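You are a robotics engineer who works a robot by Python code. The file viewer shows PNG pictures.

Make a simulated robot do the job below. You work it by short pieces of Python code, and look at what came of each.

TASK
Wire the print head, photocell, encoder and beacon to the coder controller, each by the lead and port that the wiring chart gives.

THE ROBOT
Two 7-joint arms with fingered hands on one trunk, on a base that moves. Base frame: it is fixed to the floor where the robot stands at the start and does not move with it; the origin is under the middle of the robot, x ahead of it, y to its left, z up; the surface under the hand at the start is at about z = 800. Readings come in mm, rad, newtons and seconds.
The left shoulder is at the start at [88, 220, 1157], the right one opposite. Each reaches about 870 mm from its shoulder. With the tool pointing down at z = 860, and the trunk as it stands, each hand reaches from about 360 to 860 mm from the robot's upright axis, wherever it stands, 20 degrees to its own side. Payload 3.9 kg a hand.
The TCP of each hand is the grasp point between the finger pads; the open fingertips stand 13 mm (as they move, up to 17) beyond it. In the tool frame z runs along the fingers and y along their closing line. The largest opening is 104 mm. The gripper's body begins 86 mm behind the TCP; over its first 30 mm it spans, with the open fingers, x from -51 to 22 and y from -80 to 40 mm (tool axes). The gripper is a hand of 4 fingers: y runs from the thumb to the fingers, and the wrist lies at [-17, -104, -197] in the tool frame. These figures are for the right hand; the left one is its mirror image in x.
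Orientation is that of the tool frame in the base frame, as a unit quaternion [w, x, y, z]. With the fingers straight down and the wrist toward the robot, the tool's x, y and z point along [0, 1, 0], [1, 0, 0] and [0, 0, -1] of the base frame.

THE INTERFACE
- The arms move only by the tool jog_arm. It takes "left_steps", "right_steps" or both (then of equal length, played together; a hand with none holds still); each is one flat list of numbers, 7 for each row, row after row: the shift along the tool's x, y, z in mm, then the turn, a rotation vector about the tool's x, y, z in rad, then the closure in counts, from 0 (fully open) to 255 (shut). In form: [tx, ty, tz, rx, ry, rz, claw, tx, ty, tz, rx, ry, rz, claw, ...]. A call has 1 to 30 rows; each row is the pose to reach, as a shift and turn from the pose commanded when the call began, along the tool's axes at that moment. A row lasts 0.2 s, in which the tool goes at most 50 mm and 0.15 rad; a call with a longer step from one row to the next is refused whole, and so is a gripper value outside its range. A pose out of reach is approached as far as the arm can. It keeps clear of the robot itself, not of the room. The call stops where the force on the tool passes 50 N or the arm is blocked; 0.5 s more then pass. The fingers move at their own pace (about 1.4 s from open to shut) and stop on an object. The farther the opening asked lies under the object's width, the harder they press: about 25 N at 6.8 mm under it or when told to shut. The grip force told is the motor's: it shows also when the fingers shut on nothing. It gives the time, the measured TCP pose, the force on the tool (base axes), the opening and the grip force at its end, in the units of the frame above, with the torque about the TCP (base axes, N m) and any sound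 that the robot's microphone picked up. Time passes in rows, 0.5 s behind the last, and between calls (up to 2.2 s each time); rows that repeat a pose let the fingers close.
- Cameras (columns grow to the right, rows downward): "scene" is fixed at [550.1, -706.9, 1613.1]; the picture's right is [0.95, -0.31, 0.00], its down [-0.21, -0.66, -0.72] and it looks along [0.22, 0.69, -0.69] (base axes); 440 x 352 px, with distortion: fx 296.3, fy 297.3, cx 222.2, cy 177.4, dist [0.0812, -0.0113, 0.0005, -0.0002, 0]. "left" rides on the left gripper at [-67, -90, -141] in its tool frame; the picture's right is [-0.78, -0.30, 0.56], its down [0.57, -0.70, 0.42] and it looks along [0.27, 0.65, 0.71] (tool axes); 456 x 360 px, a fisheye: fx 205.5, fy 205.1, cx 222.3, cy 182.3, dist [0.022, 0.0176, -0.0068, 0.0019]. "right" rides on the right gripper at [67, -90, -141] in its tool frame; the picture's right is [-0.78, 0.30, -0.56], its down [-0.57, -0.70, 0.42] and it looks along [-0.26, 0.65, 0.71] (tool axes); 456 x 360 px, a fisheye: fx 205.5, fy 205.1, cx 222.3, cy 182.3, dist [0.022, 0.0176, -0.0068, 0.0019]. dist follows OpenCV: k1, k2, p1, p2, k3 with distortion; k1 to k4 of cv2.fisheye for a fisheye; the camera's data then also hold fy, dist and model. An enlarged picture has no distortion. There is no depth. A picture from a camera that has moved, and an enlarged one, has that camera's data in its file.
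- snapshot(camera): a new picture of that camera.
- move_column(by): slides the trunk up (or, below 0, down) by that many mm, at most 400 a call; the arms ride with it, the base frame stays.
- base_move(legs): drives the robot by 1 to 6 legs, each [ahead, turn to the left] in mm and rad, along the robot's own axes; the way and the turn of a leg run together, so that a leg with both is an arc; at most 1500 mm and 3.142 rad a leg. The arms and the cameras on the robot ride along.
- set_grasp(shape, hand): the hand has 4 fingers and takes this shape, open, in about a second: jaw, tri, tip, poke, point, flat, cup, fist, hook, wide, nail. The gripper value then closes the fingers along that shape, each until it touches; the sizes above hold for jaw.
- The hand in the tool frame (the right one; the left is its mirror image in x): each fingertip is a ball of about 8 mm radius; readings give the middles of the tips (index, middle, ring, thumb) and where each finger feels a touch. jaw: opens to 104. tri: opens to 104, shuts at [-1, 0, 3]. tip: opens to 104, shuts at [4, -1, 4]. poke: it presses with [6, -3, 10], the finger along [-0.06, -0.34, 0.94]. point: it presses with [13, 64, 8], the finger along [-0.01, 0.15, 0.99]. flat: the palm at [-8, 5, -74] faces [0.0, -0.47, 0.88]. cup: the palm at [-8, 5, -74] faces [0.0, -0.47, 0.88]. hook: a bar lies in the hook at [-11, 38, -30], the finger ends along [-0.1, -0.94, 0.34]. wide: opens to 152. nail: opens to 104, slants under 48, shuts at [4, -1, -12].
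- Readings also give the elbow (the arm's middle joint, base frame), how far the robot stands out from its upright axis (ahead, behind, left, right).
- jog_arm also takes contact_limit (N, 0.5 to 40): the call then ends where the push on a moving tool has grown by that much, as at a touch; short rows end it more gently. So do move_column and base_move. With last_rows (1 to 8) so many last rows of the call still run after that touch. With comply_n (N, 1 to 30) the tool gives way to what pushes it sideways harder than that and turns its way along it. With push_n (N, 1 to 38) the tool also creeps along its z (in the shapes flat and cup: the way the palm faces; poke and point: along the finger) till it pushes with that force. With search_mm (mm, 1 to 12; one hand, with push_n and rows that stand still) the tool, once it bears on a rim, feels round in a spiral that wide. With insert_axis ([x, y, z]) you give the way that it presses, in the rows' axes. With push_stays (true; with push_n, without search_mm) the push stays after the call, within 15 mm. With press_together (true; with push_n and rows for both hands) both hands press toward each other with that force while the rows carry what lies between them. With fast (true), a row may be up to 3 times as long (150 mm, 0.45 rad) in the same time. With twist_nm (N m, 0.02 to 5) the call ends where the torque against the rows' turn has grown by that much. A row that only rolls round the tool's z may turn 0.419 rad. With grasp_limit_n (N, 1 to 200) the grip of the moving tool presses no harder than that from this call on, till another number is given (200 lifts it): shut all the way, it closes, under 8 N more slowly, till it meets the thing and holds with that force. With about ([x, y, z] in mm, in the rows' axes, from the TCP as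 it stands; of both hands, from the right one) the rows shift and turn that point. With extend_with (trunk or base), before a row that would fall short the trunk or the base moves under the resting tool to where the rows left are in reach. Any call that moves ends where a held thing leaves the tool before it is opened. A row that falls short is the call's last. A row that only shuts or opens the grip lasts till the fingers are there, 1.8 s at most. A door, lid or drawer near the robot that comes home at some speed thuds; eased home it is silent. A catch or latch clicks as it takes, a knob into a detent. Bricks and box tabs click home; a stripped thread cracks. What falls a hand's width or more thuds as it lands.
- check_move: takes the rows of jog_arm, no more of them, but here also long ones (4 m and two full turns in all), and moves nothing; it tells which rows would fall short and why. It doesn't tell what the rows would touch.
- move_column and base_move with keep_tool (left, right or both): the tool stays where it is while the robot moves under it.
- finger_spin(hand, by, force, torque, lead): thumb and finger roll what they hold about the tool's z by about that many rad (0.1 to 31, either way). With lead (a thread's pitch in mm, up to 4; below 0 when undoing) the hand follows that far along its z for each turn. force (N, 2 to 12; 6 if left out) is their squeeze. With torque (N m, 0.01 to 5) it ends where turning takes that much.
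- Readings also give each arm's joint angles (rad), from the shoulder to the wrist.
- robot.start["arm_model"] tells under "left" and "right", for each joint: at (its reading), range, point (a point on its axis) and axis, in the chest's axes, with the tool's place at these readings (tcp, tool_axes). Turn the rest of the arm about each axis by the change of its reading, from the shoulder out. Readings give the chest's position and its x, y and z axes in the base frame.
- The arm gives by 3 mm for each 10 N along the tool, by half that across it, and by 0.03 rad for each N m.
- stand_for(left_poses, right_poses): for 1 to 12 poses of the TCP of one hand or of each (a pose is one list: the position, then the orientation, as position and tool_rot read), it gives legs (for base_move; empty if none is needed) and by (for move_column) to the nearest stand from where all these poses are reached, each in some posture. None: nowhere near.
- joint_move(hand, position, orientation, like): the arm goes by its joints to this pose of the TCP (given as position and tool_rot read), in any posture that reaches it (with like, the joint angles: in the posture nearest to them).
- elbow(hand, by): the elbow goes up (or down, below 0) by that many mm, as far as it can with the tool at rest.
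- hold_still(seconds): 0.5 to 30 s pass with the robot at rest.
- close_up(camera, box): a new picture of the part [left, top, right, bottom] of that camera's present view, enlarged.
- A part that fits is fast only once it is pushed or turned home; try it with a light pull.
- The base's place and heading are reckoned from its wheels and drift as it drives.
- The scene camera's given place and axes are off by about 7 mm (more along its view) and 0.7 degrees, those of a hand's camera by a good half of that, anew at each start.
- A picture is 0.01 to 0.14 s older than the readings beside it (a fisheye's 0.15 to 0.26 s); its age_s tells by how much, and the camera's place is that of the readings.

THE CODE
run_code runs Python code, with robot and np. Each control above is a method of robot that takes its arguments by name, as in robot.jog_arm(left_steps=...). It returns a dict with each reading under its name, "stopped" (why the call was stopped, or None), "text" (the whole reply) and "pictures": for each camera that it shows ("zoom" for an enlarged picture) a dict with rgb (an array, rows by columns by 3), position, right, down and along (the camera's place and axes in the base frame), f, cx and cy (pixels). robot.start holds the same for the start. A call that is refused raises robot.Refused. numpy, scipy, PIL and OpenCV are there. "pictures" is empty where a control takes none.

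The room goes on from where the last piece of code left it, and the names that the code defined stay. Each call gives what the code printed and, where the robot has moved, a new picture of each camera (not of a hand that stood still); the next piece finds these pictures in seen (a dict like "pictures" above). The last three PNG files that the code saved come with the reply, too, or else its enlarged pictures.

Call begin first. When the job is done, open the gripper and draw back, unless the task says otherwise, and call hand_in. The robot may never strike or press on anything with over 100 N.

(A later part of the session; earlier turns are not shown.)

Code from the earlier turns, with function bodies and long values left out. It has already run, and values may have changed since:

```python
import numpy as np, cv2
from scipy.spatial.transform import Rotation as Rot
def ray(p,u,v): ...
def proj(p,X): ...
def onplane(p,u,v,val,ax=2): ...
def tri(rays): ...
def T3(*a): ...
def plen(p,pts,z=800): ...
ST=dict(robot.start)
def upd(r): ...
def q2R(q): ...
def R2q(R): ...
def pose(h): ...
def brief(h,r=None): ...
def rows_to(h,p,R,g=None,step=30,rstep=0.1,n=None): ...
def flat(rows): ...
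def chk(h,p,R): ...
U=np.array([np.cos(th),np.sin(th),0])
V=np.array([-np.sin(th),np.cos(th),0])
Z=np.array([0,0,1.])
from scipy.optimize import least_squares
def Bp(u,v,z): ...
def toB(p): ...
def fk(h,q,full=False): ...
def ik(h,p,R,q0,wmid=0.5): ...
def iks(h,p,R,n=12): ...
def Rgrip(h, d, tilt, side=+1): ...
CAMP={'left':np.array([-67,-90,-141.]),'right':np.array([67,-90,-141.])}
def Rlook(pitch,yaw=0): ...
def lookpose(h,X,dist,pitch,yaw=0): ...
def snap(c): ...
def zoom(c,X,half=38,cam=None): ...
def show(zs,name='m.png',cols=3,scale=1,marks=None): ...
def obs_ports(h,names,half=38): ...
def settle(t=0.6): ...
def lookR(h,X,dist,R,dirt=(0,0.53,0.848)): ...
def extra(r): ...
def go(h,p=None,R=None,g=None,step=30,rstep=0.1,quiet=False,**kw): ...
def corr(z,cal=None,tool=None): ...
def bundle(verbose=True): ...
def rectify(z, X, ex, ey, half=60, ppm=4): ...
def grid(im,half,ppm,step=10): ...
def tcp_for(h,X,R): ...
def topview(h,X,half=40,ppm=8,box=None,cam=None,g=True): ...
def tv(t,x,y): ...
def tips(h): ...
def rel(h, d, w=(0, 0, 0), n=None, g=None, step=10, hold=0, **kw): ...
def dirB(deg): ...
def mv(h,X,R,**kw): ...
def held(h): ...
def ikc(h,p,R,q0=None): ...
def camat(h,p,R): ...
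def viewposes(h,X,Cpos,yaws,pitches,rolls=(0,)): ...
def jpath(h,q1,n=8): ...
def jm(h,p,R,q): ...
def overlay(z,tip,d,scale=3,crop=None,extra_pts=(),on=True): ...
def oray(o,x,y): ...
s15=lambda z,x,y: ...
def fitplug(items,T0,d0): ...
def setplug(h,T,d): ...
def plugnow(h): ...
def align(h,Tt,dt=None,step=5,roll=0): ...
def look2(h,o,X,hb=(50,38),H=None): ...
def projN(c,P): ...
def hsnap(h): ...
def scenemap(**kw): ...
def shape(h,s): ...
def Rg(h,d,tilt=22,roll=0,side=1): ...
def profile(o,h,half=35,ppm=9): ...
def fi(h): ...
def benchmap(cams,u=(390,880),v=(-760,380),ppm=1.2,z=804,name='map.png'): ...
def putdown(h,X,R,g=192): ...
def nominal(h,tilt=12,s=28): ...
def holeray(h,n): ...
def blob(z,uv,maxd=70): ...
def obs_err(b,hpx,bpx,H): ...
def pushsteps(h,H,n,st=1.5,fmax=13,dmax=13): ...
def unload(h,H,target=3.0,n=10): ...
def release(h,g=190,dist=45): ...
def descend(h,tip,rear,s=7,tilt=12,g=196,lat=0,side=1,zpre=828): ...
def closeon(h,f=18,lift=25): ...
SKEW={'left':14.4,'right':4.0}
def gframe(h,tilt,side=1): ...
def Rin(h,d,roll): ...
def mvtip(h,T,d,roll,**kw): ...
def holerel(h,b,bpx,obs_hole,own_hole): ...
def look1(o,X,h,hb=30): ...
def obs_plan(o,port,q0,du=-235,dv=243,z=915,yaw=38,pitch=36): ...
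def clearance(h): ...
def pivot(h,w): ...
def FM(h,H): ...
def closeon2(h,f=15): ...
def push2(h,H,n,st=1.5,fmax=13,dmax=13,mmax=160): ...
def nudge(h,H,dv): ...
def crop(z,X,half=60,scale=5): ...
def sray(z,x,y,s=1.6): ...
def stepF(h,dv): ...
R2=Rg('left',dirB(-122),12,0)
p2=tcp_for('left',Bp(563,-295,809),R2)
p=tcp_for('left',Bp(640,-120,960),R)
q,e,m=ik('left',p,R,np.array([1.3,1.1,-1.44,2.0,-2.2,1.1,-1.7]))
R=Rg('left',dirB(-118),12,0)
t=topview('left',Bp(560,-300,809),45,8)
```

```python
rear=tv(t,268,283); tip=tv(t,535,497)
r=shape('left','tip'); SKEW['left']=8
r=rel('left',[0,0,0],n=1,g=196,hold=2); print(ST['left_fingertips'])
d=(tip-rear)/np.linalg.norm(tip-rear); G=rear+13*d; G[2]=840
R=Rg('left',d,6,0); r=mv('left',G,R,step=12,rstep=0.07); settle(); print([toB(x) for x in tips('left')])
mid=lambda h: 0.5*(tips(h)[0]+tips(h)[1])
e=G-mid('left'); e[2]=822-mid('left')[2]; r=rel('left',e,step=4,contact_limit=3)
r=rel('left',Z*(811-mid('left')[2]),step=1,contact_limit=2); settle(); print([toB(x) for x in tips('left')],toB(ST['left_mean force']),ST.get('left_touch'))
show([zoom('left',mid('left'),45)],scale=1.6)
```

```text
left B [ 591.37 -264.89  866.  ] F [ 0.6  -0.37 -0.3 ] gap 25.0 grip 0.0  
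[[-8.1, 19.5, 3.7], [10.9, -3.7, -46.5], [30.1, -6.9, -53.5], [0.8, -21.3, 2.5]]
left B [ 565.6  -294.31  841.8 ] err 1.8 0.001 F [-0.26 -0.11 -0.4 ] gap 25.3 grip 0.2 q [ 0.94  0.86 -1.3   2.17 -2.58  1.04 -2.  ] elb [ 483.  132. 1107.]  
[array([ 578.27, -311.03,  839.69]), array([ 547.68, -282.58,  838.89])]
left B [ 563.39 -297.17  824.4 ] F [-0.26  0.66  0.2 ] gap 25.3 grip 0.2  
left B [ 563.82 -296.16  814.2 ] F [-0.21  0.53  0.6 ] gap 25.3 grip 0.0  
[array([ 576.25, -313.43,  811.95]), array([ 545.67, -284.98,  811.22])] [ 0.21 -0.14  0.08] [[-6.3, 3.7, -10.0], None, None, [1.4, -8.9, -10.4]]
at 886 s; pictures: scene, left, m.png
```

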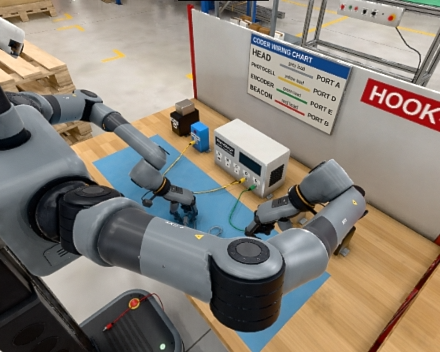

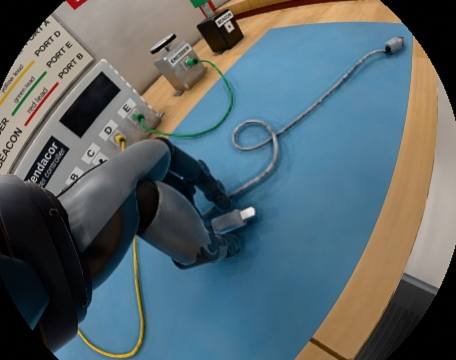

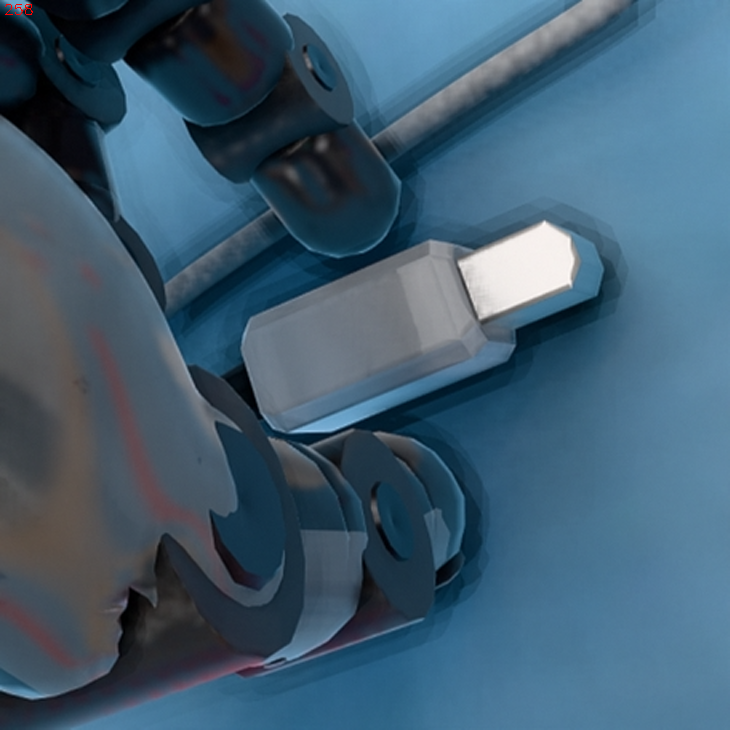

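```python
_upd0=upd
def upd(r):
    for k in ['left_touch','right_touch','heard']: ST.pop(k,None)
    return _upd0(r)
r=rel('left',[0,0,0],n=1,g=255,hold=3,grasp_limit_n=5); fi('left'); z1=zoom('left',mid('left'),45)
r=rel('left',Z*20,n=6,hold=1); r=rel('left',[0,0,0],n=1,g=255,hold=3,grasp_limit_n=9); fi('left')
show([z1,zoom('left',mid('left'),45)],scale=1.5)
```

```text
left B [ 563.73 -296.12  814.2 ] F [ 0.85 -0.04  0.5 ] gap 11.8 grip 4.6  
   tips [-7.5, 12.0, 3.7] [0.2, -14.3, 2.9] touch [[-5.9, 6.2, 5.1], None, None, [-2.2, -7.9, 2.6]]
left B [ 564.27 -295.37  834.2 ] F [-0.37 -1.37 -0.4 ] gap 11.8 grip 5.0  
left B [ 564.32 -295.51  834.2 ] F [-0.11 -0.5  -0.2 ] gap 9.8 grip 9.1  
   tips [-8.0, 11.2, 4.1] [0.8, -12.8, 1.6] touch [[-6.1, 6.6, 4.4], None, None, [-1.0, -7.2, 2.0]]
at 890 s; pictures: scene, left, m.png
```

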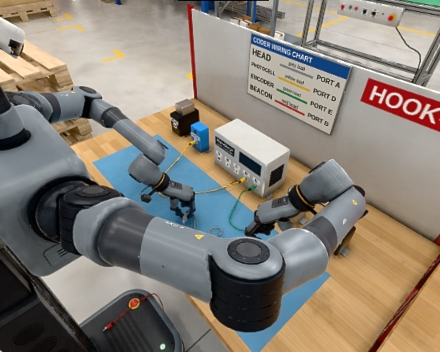

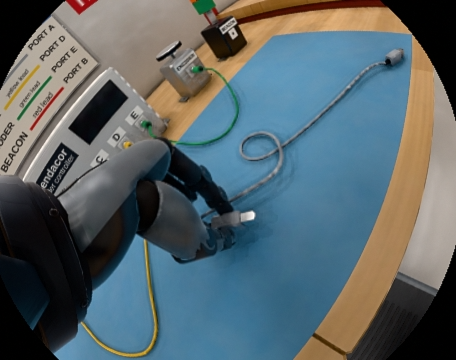

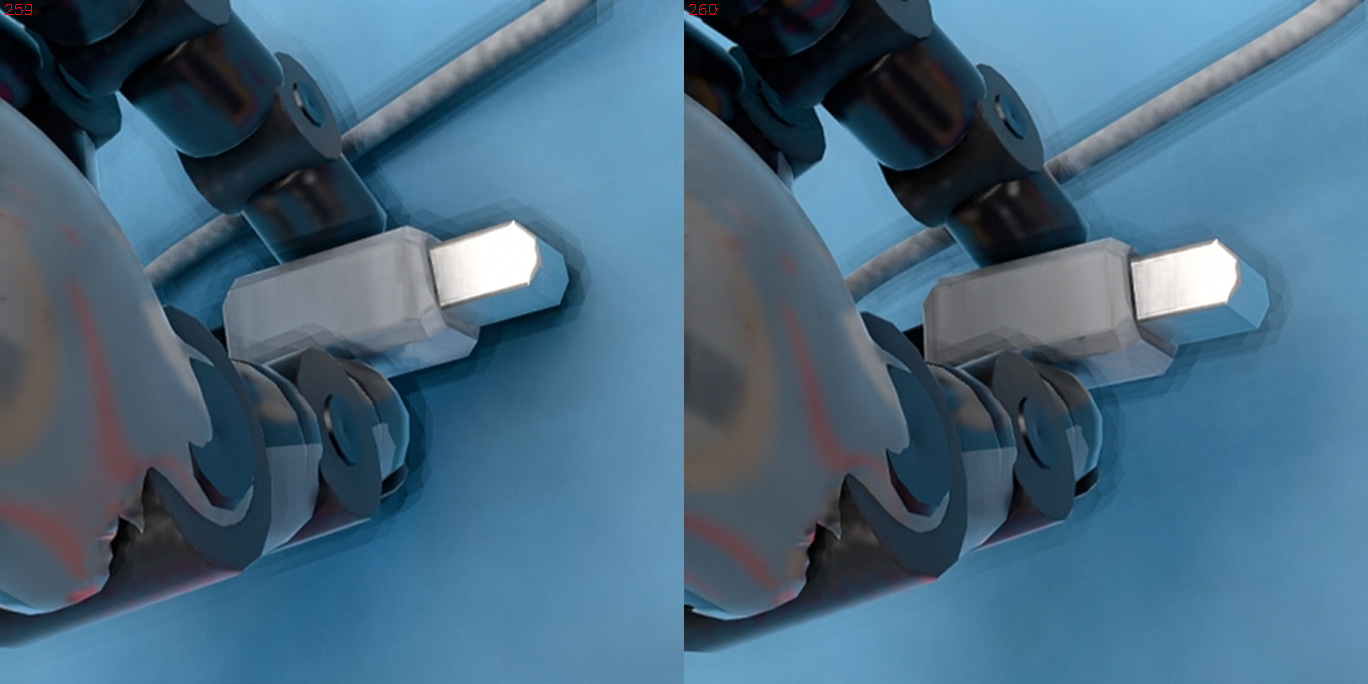

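```python
SKEW['left']=17
q=np.array(ST['left_joint angles'])
for X,yaw,ro in [((570,-240,870),-80,0),((580,-150,880),-20,0),((590,-30,880),25,0),((620,110,860),40,0),((620,110,830),40,-60)]:
    R=Rg('left',dirB(yaw),6,ro); q,e,m=ik('left',tcp_for('left',Bp(*X),R),R,q); print(X,yaw,q,'%.1f %.2f'%(e,m),toB(fk('left',q,True)[2][3]).round())
r=mv('left',Bp(570,-250,870),Rg('left',dirB(-80),6,0),step=12,rstep=0.08)
r=mv('left',Bp(580,-170,880),Rg('left',dirB(-20),6,0),step=12,rstep=0.08)
```

```text
(570, -240, 870) -80 [ 1.36  0.69 -1.57  2.18 -2.4   1.69 -0.83] 0.0 0.32 [ 543.   58. 1188.]
(580, -150, 880) -20 [ 1.78  0.64 -1.97  1.93 -1.62  1.55 -0.02] 0.0 0.46 [ 549.   11. 1292.]
(590, -30, 880) 25 [ 1.62  1.   -1.97  1.8  -1.43  1.6   0.2 ] 0.0 0.40 [ 509.  117. 1272.]
(620, 110, 860) 40 [ 1.41  1.26 -1.87  1.58 -1.52  1.63 -0.01] 0.0 0.37 [ 454.  181. 1247.]
(620, 110, 830) 40 [ 0.32  1.78 -1.09  1.81 -0.91  0.64 -0.92] 0.0 0.71 [ 282.  247. 1244.]
left B [ 568.01 -246.28  872.2 ] err 1.1 0.007 F [-1.16  0.6  -0.6 ] gap 10.3 grip 9.4 q [ 1.16  0.67 -1.39  2.18 -2.53  1.81 -0.98] elb [ 527.   71. 1134.]  
left B [ 577.01 -168.43  883.2 ] err 1.5 0.012 F [-0.14 -0.59 -0.3 ] gap 10.4 grip 9.2 q [ 1.59  0.63 -1.76  1.89 -1.74  1.74 -0.02] elb [ 553.   28. 1242.]
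at 896 s; pictures: scene, left
```

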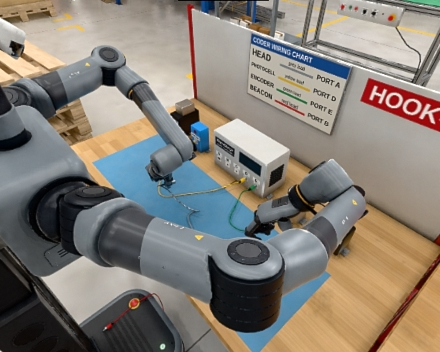

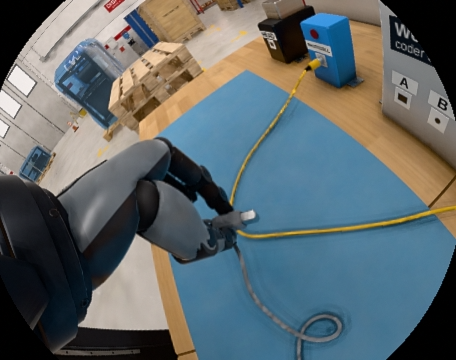

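```python
r=mv('left',Bp(595,-40,890),Rg('left',dirB(25),6,0),step=12,rstep=0.08); c1=hsnap('right')
r=mv('left',Bp(625,110,870),Rg('left',dirB(45),6,0),step=12,rstep=0.08); settle(); c2=hsnap('right')
show([c1,c2],scale=1.5)
```

```text
left B [590.2  -41.45 893.6 ] err 1.6 0.008 F [-0.53  0.55  0.1 ] gap 10.7 grip 9.2 q [ 1.48  1.01 -1.76  1.79 -1.5   1.75  0.21] elb [ 506.  130. 1246.]  
left B [623.7  105.75 872.1 ] err 1.8 0.003 F [-0.3  -0.96 -0.4 ] gap 10.8 grip 9.0 q [ 1.39  1.25 -1.81  1.54 -1.48  1.68  0.04] elb [ 456.  181. 1244.]
at 903 s; pictures: scene, left, m.png
```

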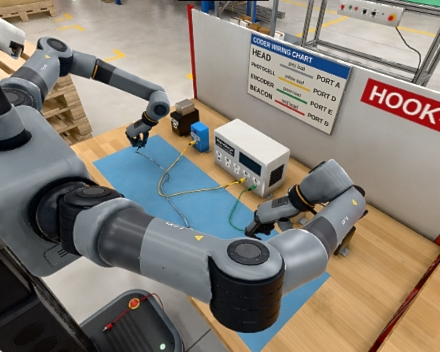

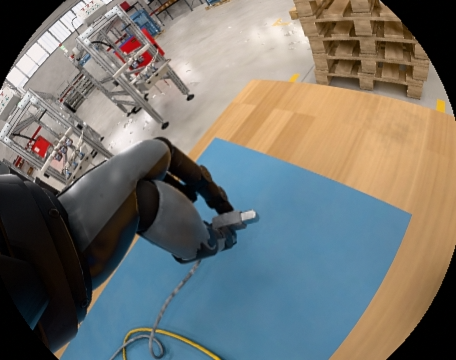

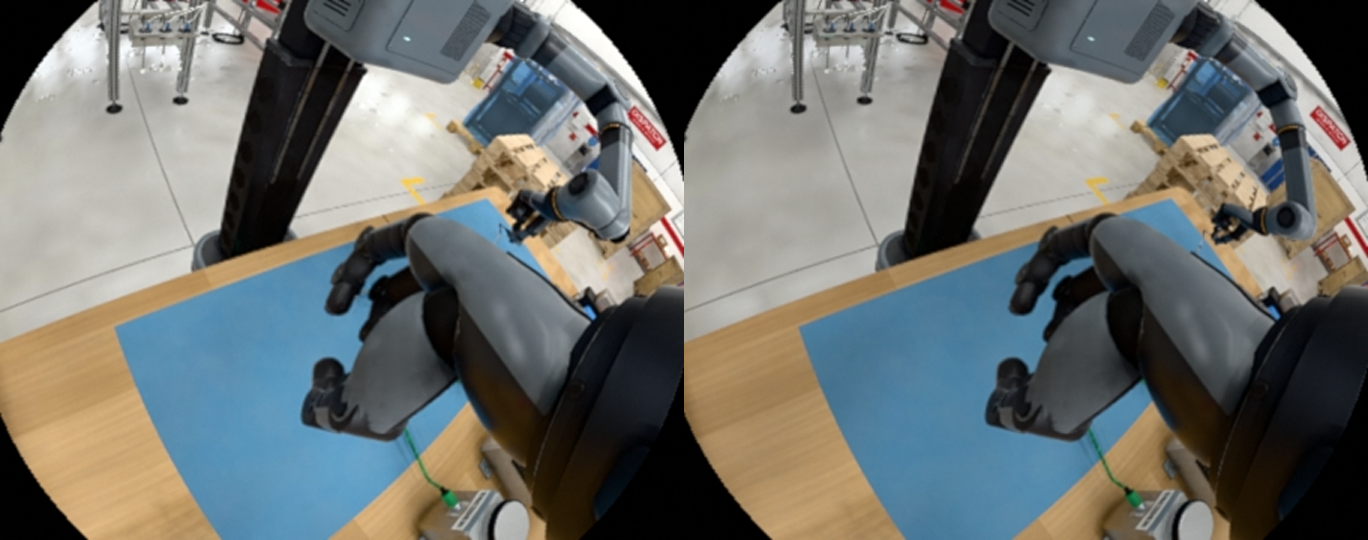

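```python
X=Bp(625,110,865)
R=Rg('left',dirB(45),4,-62); print(chk('left',tcp_for('left',X,R),R))
r=mv('left',X,R,step=12,rstep=0.08); settle()
p,R=pose('left'); print([toB(p+R@np.array(f)) for f in ST['left_fingertips']], 'cam',toB(p+R@CAMP['left']))
r=rel('left',-Z*25,step=5,contact_limit=3)
r=rel('left',-Z*25,step=1.2,contact_limit=2); settle(); fi('left'); print([toB(x) for x in tips('left')],toB(ST['left_mean force']))
show([zoom('left',mid('left'),45)],scale=1.6)
```

```text
every row is in reach
left fingertips at the last pose, as now bent (base frame): [[525.0, 349.0, 854.0], [478.0, 349.0, 901.0], [471.0, 332.0, 909.0], [536.0, 344.0, 877.0]]
left B [619.53 108.73 866.1 ] err 1.1 0.004 F [ 0.25  0.33 -0.3 ] gap 10.4 grip 8.8 q [ 1.    1.89 -1.79  1.9  -0.78  0.59 -0.97] elb [ 282.  240. 1279.]  
[array([619.66, 114.28, 853.14]), array([577.03, 131.96, 899.78]), array([564.6 , 119.81, 908.05]), array([627.31, 105.66, 875.6 ])] cam [611.36 232.09 997.03]
left B [617.77 107.42 842.  ] F [ 0.16  0.37 -0.7 ] gap 10.4 grip 9.0  
left B [618.71 108.33 821.7 ] F [-0.38  0.38  0.3 ] gap 12.3 grip 8.4 stopped in row 19 (left hand): the force on the tool changed by as much as was asked; the commanded pose now lies on the row's line, as far along as the tool got ["stopped in row 19 (left hand): the force on the tool changed by as much as was asked; the commanded pose now lies on the row's line, as far along as the tool got"]
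   tips [-7.7, 11.4, 3.4] [0.3, -12.5, 2.0] touch [[-5.6, 6.8, 4.1], None, None, [-1.9, -7.1, 2.0]]
[array([618.93, 114.06, 808.74]), array([626.55, 105.43, 831.21])] [-0.41  0.22  0.56]
at 913 s; pictures: scene, left, m.png
```

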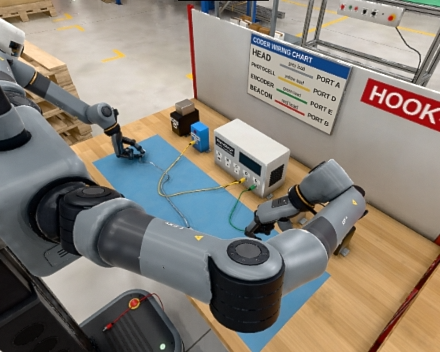

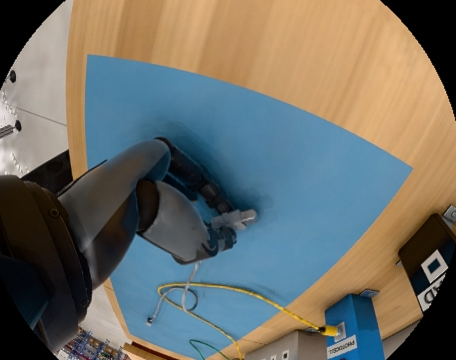

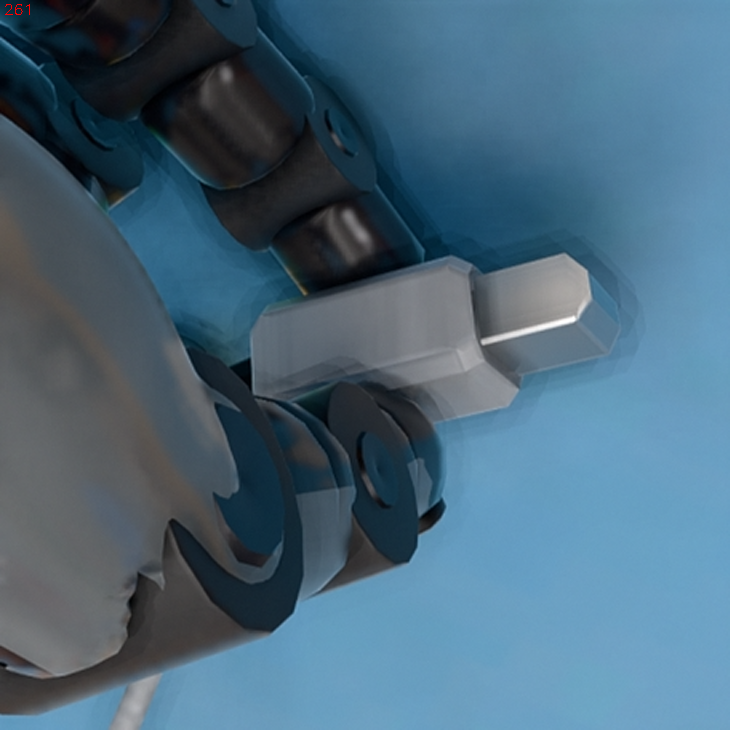

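```python
r=rel('left',Z*1.5,n=1,g=212,hold=3); fi('left'); z1=zoom('left',mid('left'),45)
r=rel('left',dirB(135)*14,step=2,contact_limit=4); z2=zoom('left',mid('left'),45)
r=rel('left',dirB(135)*20+Z*6,step=3,contact_limit=4); z3=zoom('left',Bp(625,110,807),45)
show([z1,z2,z3],scale=1.1)
```

```text
left B [619.44 108.01 824.6 ] F [ 0.38 -0.38  1.1 ] gap 17.4 grip 0.1  
   tips [-8.1, 12.4, 4.2] [1.0, -16.5, 1.6] touch [[-11.3, 28.8, -4.6], None, None, None]
left B [609.02 118.46 824.8 ] F [0.92 0.37 3.  ] gap 18.6 grip 0.1  
left B [594.89 133.22 829.  ] F [ 0.43 -0.51  0.5 ] gap 17.1 grip 0.1
at 919 s; pictures: scene, left, m.png
```

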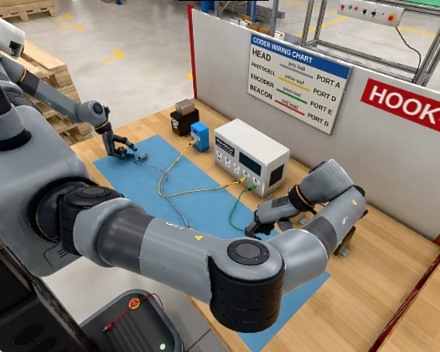

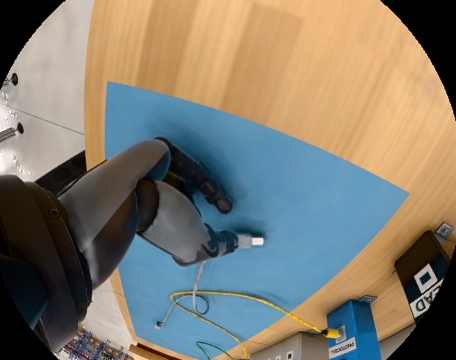

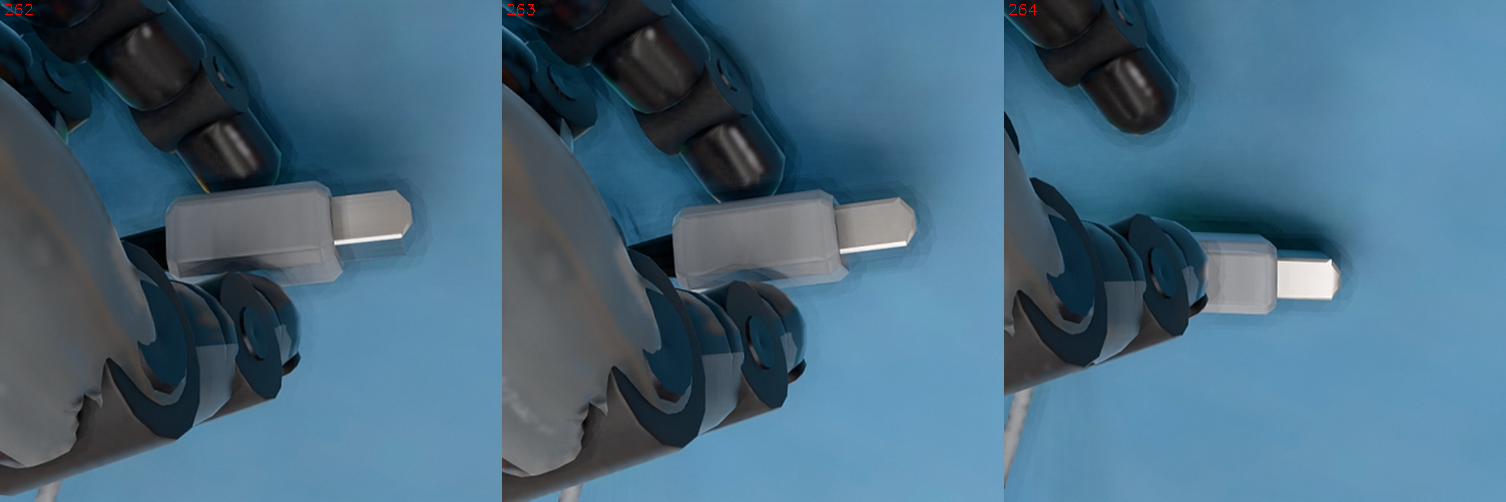

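```python
z1=zoom('left',Bp(618,115,808),38)
r=rel('left',Z*30,step=10)
R=Rg('left',dirB(48),6,-15); r=mv('left',Bp(598,100,860),R,step=12,rstep=0.1); settle()
z2=zoom('left',Bp(618,115,808),38); show([z1,z2],scale=1.6); print(toB(z1['position']),toB(z2['position']))
```

```text
left B [594.97 131.12 860.3 ] F [-0.12 -0.28 -0.1 ] gap 17.3 grip 0.1  
left B [595.19  97.62 861.7 ] err 1.4 0.006 F [-0.7   0.41 -0.8 ] gap 17.2 grip 0.0 q [ 1.17  1.5  -1.6   1.78 -1.52  1.46  0.07] elb [ 388.  222. 1244.]  
[588.89 255.8  959.5 ] [ 671.16  134.26 1021.  ]
at 923 s; pictures: scene, left, m.png
```

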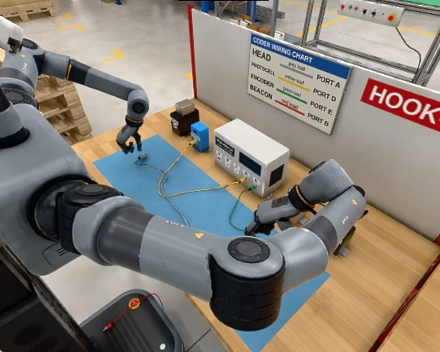

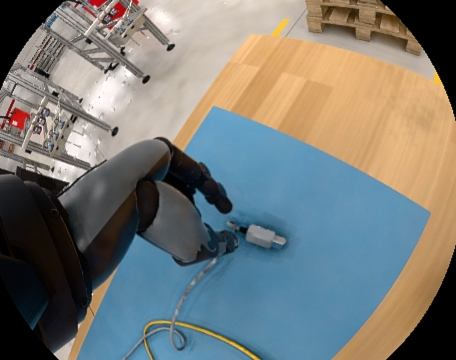

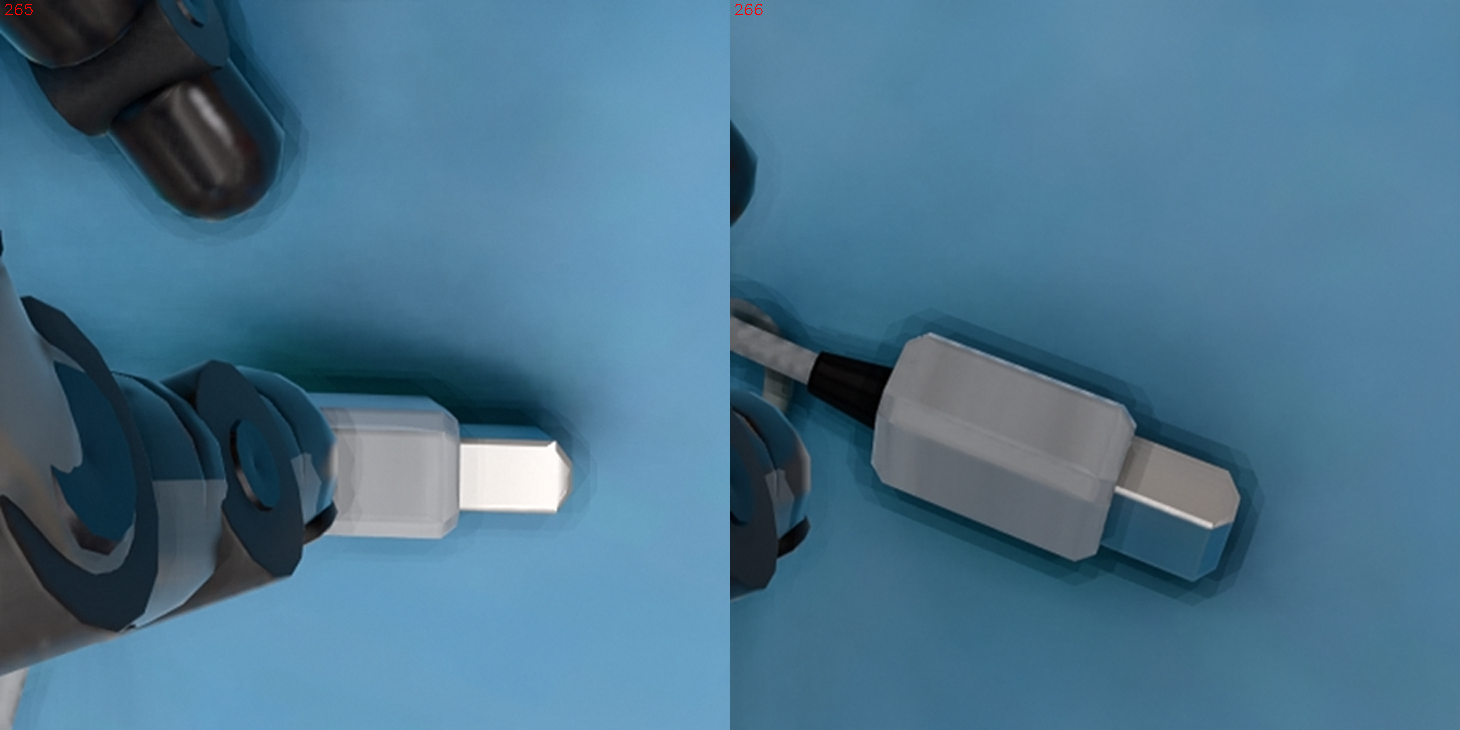

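```python
GD={'sw':5.8,'sn':3.85,'s0':2.0,'s1':13.0,'bw':8.5,'bn':7.0,'b1':43.0}
def gpt(T,A,s,w,n): return T-s*A[:,0]+w*A[:,1]+n*A[:,2]
def frameA(d,w):
    d=np.array(d,float)/np.linalg.norm(d); w=w-d*(w@d); w=w/np.linalg.norm(w); return np.c_[d,w,np.cross(d,w)]
def descA(A):
    d=toB(A[:,0]); w=A[:,1]; lf=np.cross(Z,A[:,0]); lf/=np.linalg.norm(lf); up=np.cross(A[:,0],lf)
    return 'yaw %.1f pitch %.1f w-lean(left+) %.1f'%(np.degrees(np.arctan2(d[1],d[0])),np.degrees(np.arcsin(d[2])),np.degrees(np.arctan2(w@lf,w@up)))
def fitbox(items,T0,A0,prior=None,camw=0.4):
    # items: (ray,(s,w,n),camgroup)
    def un(x): return T0+x[:3],Rot.from_rotvec(x[3:6]).as_matrix()@A0
    def f(x):
        T,A=un(x); res=[]
        for (o,r),c,k in items:
            res+=list(np.cross(gpt(T,A,*c)-o-(x[6:9] if k else 0),r))
        res+=list(x[6:9]*camw)
        if prior is not None: res+=list(prior(T,A))
        return np.array(res)
    s=least_squares(f,np.zeros(9),x_scale=[1,1,1,.05,.05,.05,1,1,1]); T,A=un(s.x)
    print('tip',toB(T),descA(A),'res',np.linalg.norm(s.fun[:3*len(items)].reshape(-1,3),axis=1),'camoff',toB(s.x[6:9])); return T,A
sw,sn=GD['sw'],GD['sn']
it=[(sray(z2,x-730,y),c,0) for (x,y),c in[((1214,527),(2,sw,sn)),((1114,487),(13,sw,sn)),((1229,470),(2,sw,-sn)),((1137,437),(13,sw,-sn)),((1192,580),(2,-sw,sn))]]
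it+=[(sray(z1,x,y),c,1) for (x,y),c in[((555,440),(2,sw,-sn)),((556,512),(2,sw,sn)),((461,440),(13,sw,-sn)),((461,510),(13,sw,sn))]]
T,A=fitbox(it,Bp(635,135,808),frameA(dirB(45),Z))
def boxlines(T,A):
    g=GD; L=[]
    for sg in(1,-1):
        L.append([gpt(T,A,s,sg*g['sw'],n) for s,n in[(g['s1'],g['sn']),(g['s0'],g['sn']),(0,1.5),(0,-1.5),(g['s0'],-g['sn']),(g['s1'],-g['sn']),(g['s1'],g['sn'])]])
        L.append([gpt(T,A,g['s0'],w,sg*g['sn']) for w in(g['sw'],-g['sw'])]); L.append([gpt(T,A,0,w,sg*1.5) for w in(g['sw'],-g['sw'])])
    oc=[(a*w,b*n) for a,b,k in[(1,1,0),(1,-1,1),(-1,-1,0),(-1,1,1)] for w,n in([(g['bw']-1.5,g['bn']),(g['bw'],g['bn']-1.5)][::(-1 if k else 1)])]
    for s in(g['s1']+1.5,g['b1']-1.5): L.append([gpt(T,A,s,w,n) for w,n in oc+oc[:1]])
    for w,n in oc: L.append([gpt(T,A,s,w,n) for s in(g['s1']+1.5,g['b1']-1.5)])
    return L
def gover(z,T,A,scale=3,crop=None,on=True,lines=(),W=720,Hh=600):
    y=corr(z); im=cv2.resize(np.ascontiguousarray(z['rgb']),None,fx=scale,fy=scale,interpolation=cv2.INTER_CUBIC); P=lambda X:(proj(y,X)+0.5)*scale-0.5
    if on:
        ov=im.copy()
        for L in boxlines(T,A): cv2.polylines(ov,[np.round(np.array([P(x) for x in L])*16).astype(np.int32)],False,(255,0,255),1,cv2.LINE_AA,4)
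        for L in lines: cv2.polylines(ov,[np.round(np.array([P(x) for x in L])*16).astype(np.int32)],False,(255,255,0),1,cv2.LINE_AA,4)
        im=cv2.addWeighted(ov,0.6,im,0.4,0)
    c=P(T-18*A[:,0] if crop is None else crop); x0=int(np.clip(c[0]-W/2,0,im.shape[1]-W)); y0=int(np.clip(c[1]-Hh/2,0,im.shape[0]-Hh))
    return {'rgb':im[y0:y0+Hh,x0:x0+W],'id':z['id'],'z':z,'off':(x0,y0),'scale':scale}
show([gover(z1,T,A,2.5),gover(z2,T,A,2.5)])
```

```text
tip [647.08 108.99 808.54] yaw 14.8 pitch -12.3 w-lean(left+) 39.3 res [0.02 0.3  0.2  0.39 0.03 0.19 0.1  0.14 0.14] camoff [-0.48 -0.18  0.08]
at 923 s; pictures: m.png
```

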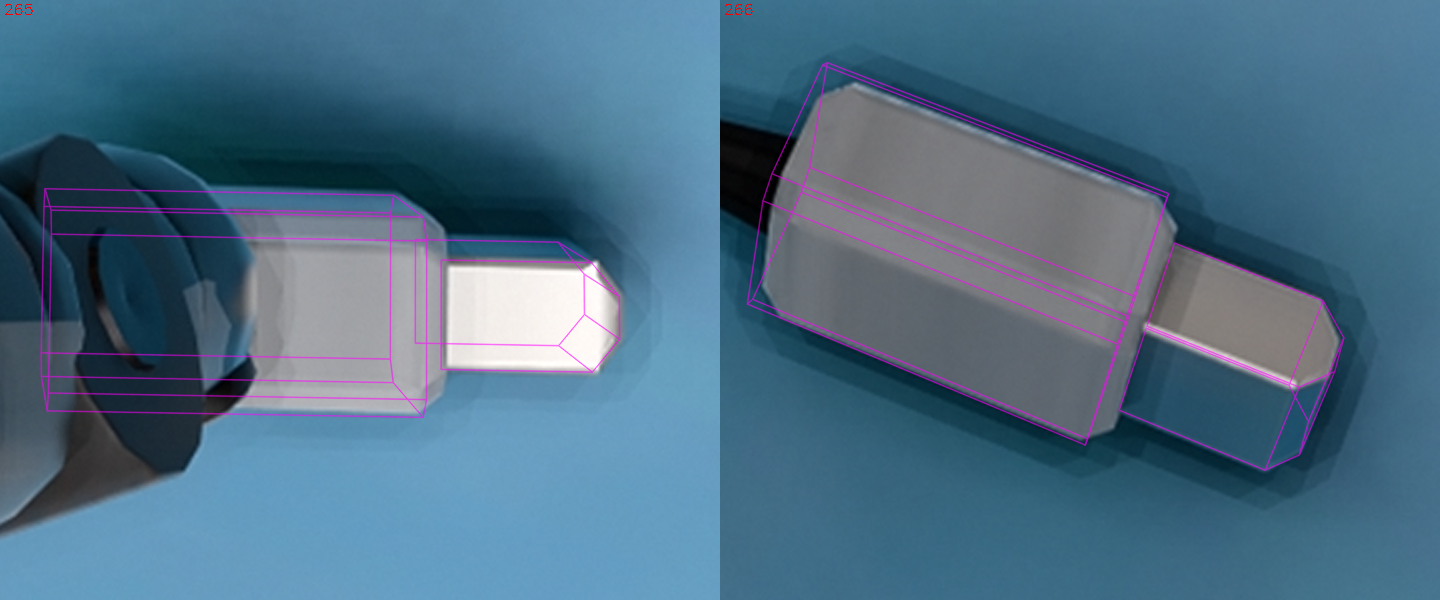

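```python
C=gpt(T,A,27,0,0); lf=np.cross(Z,A[:,0]); lf/=np.linalg.norm(lf); print(toB(C))
R=Rg('left',dirB(15),6,-15); r=go('left',None,R,g=160,rstep=0.1); r=rel('left',[0,0,0],n=1,hold=2)
tgt=C-lf*3; tgt[2]=845
r=rel('left',tgt-tips('left')[0],step=8,hold=2); e=tgt-tips('left')[0]; e[2]=-8; r=rel('left',e,n=3,hold=2)
r=rel('left',-Z*12,step=0.8,contact_limit=1.3); settle(); print([toB(x) for x in tips('left')],toB(ST['left_mean force'])); fi('left')
show([zoom('left',C,45)],scale=1.6)
```

```text
[621.57 102.25 814.27]
left B [594.99  97.17 861.6 ] err 0.7 0.010 F [-0.43 -0.25 -0.2 ] gap 37.1 grip 0.1 q [ 1.19  1.54 -1.6   1.9  -1.74  1.44 -0.36] elb [ 381.  224. 1249.]  
left B [595.21  97.18 861.5 ] F [-0.58 -0.08  0.6 ] gap 37.1 grip 0.0  
left B [628.54  75.93 854.8 ] F [0.24 1.31 0.  ] gap 37.1 grip 0.0  
left B [625.56  73.29 846.4 ] F [-0.01  0.22 -0.2 ] gap 37.1 grip 0.1  
left B [626.04  73.41 836.1 ] F [ 0.21 -0.53 -0.5 ] gap 37.1 grip 0.1  
[array([620.98,  98.61, 826.11]), array([641.3 ,  49.7 , 840.19])] [ 0.11 -0.41 -0.16]
   tips [-9.2, 25.7, 4.0] [0.0, -28.3, 2.6] touch None
at 933 s; pictures: scene, left, m.png
```

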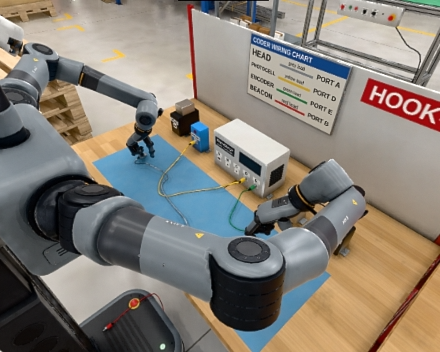

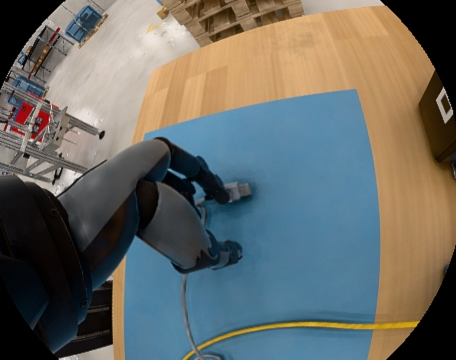

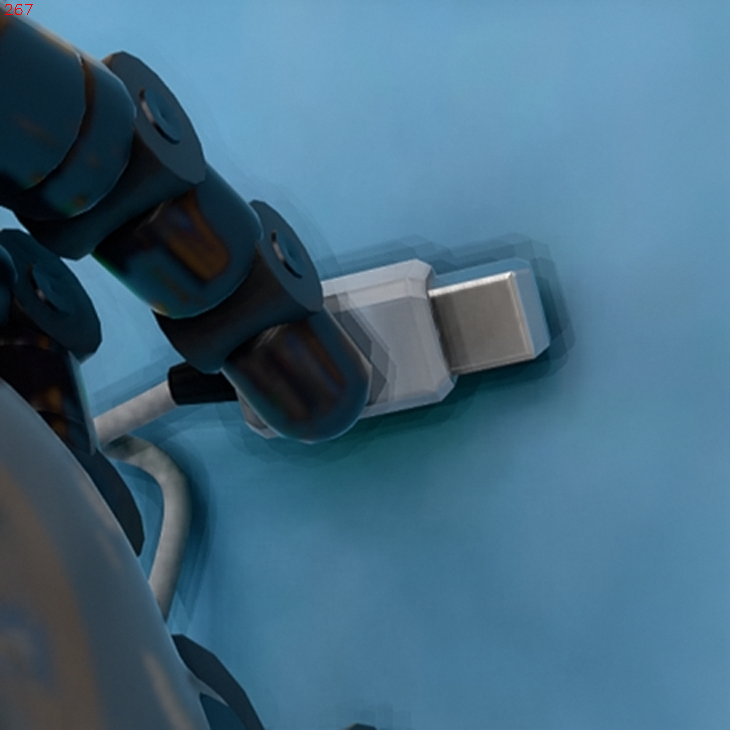

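```python
zs=[]
for i in range(4):
    F=toB(ST['left_mean force'])[2]; dz=-1.2 if F<0.8 else (0 if F<2 else 0.6)
    r=stepF('left',lf*2.5+Z*dz); print(toB(tips('left')[0]),toB(r['left_mean force']),r.get('left_touch'))
    zs.append(zoom('left',C+U*8,38))
show(zs,cols=4,scale=0.9)
```

```text
[620.42 101.45 823.76] [0.12 0.17 0.24] None
[620.26 103.15 823.37] [0.12 0.28 0.63] None
[620.34 105.53 821.67] [ 0.14 -0.1   0.05] [[-4.4, 31.1, 9.9], None, None, None]
[618.68 108.19 822.21] [-0.11 -0.28  0.18] None
at 938 s; pictures: scene, left, m.png
```

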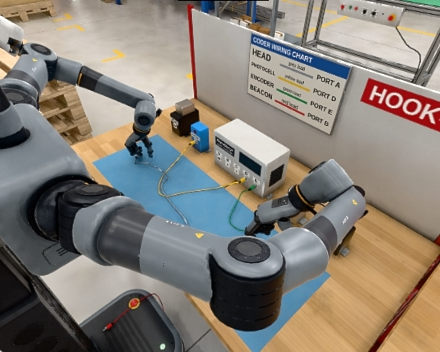

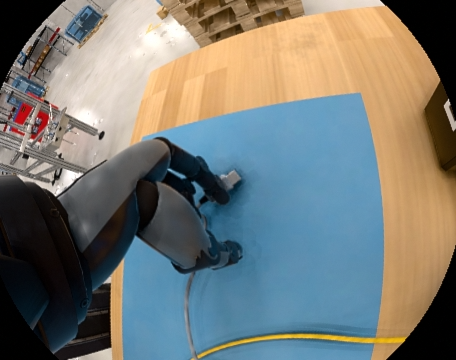

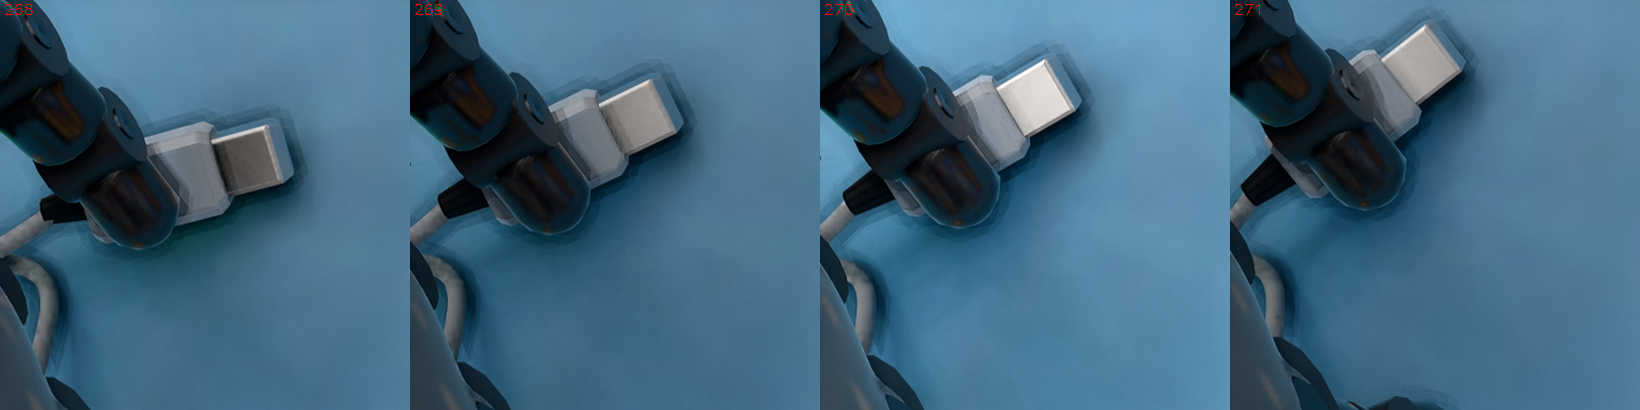

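```python
for i in range(4):
    r=stepF('left',-Z*0.7); print(toB(tips('left')[0]),toB(r['left_mean force']),r.get('left_touch'))
    if r['left_mean force'][2]>1.5: break
z0=zoom('left',C+U*8,38)
r=rel('left',Z*25,step=3); settle(); z1=zoom('left',C+V*10,38)
show([z0,z1],scale=1.6)
```

```text
[619.26 108.81 820.01] [-0.16  0.07 -0.22] None
[619.31 108.9  820.11] [ 0.03  0.05 -0.05] None
[618.33 108.67 819.31] [-0.05  0.19  0.38] [[-4.9, 33.4, 6.8], None, None, None]
[618.34 108.68 819.46] [0.2  0.15 0.42] [[-4.7, 34.8, 6.2], None, None, None]
left B [624.    82.34 852.4 ] F [-0.12  1.25 -0.1 ] gap 37.1 grip 0.2
at 946 s; pictures: scene, left, m.png
```

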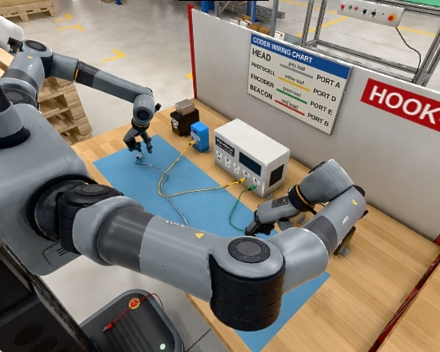

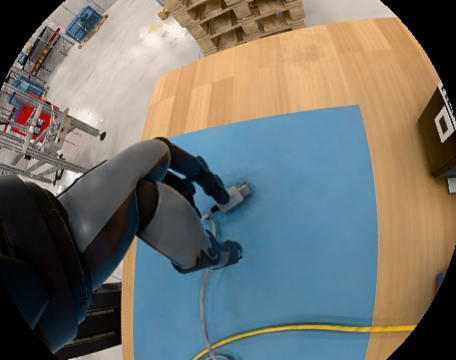

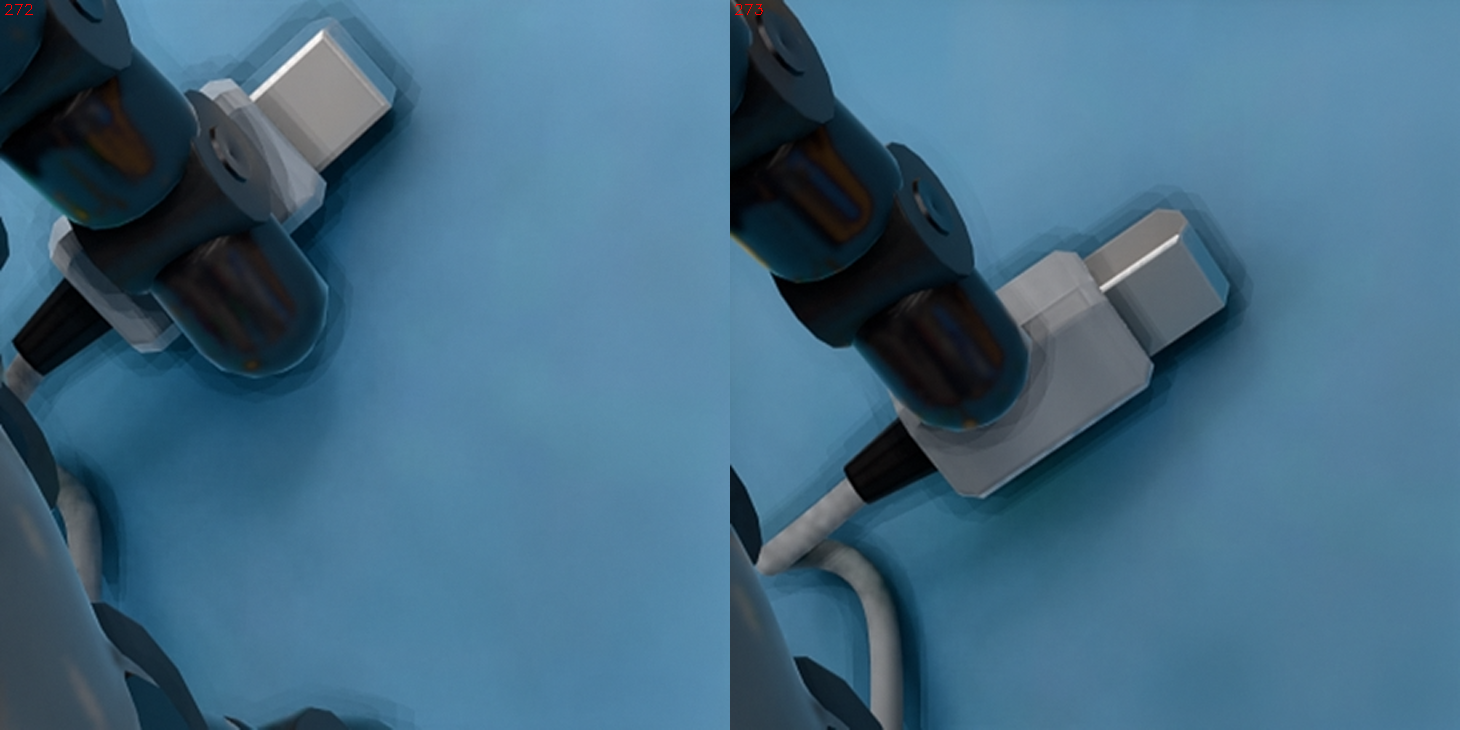

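```python
R=Rg('left',dirB(35),6,-35); r=mv('left',Bp(612,100,860),R,g=190,step=10,rstep=0.1); settle()
z2=zoom('left',Bp(625,115,810),38); z3=zoom('left',Bp(545,-150,803),60); z4=zoom('scene',Bp(545,-200,803),45)
show([z2,z3,z4],scale=1.6,cols=2)
```

```text
left B [608.04  99.19 863.7 ] err 1.4 0.012 F [-0.37 -0.6   0.2 ] gap 28.8 grip 0.2 q [ 1.03  1.71 -1.52  1.88 -1.45  1.11 -0.33] elb [ 328.  240. 1261.]
at 948 s; pictures: scene, left, m.png
```

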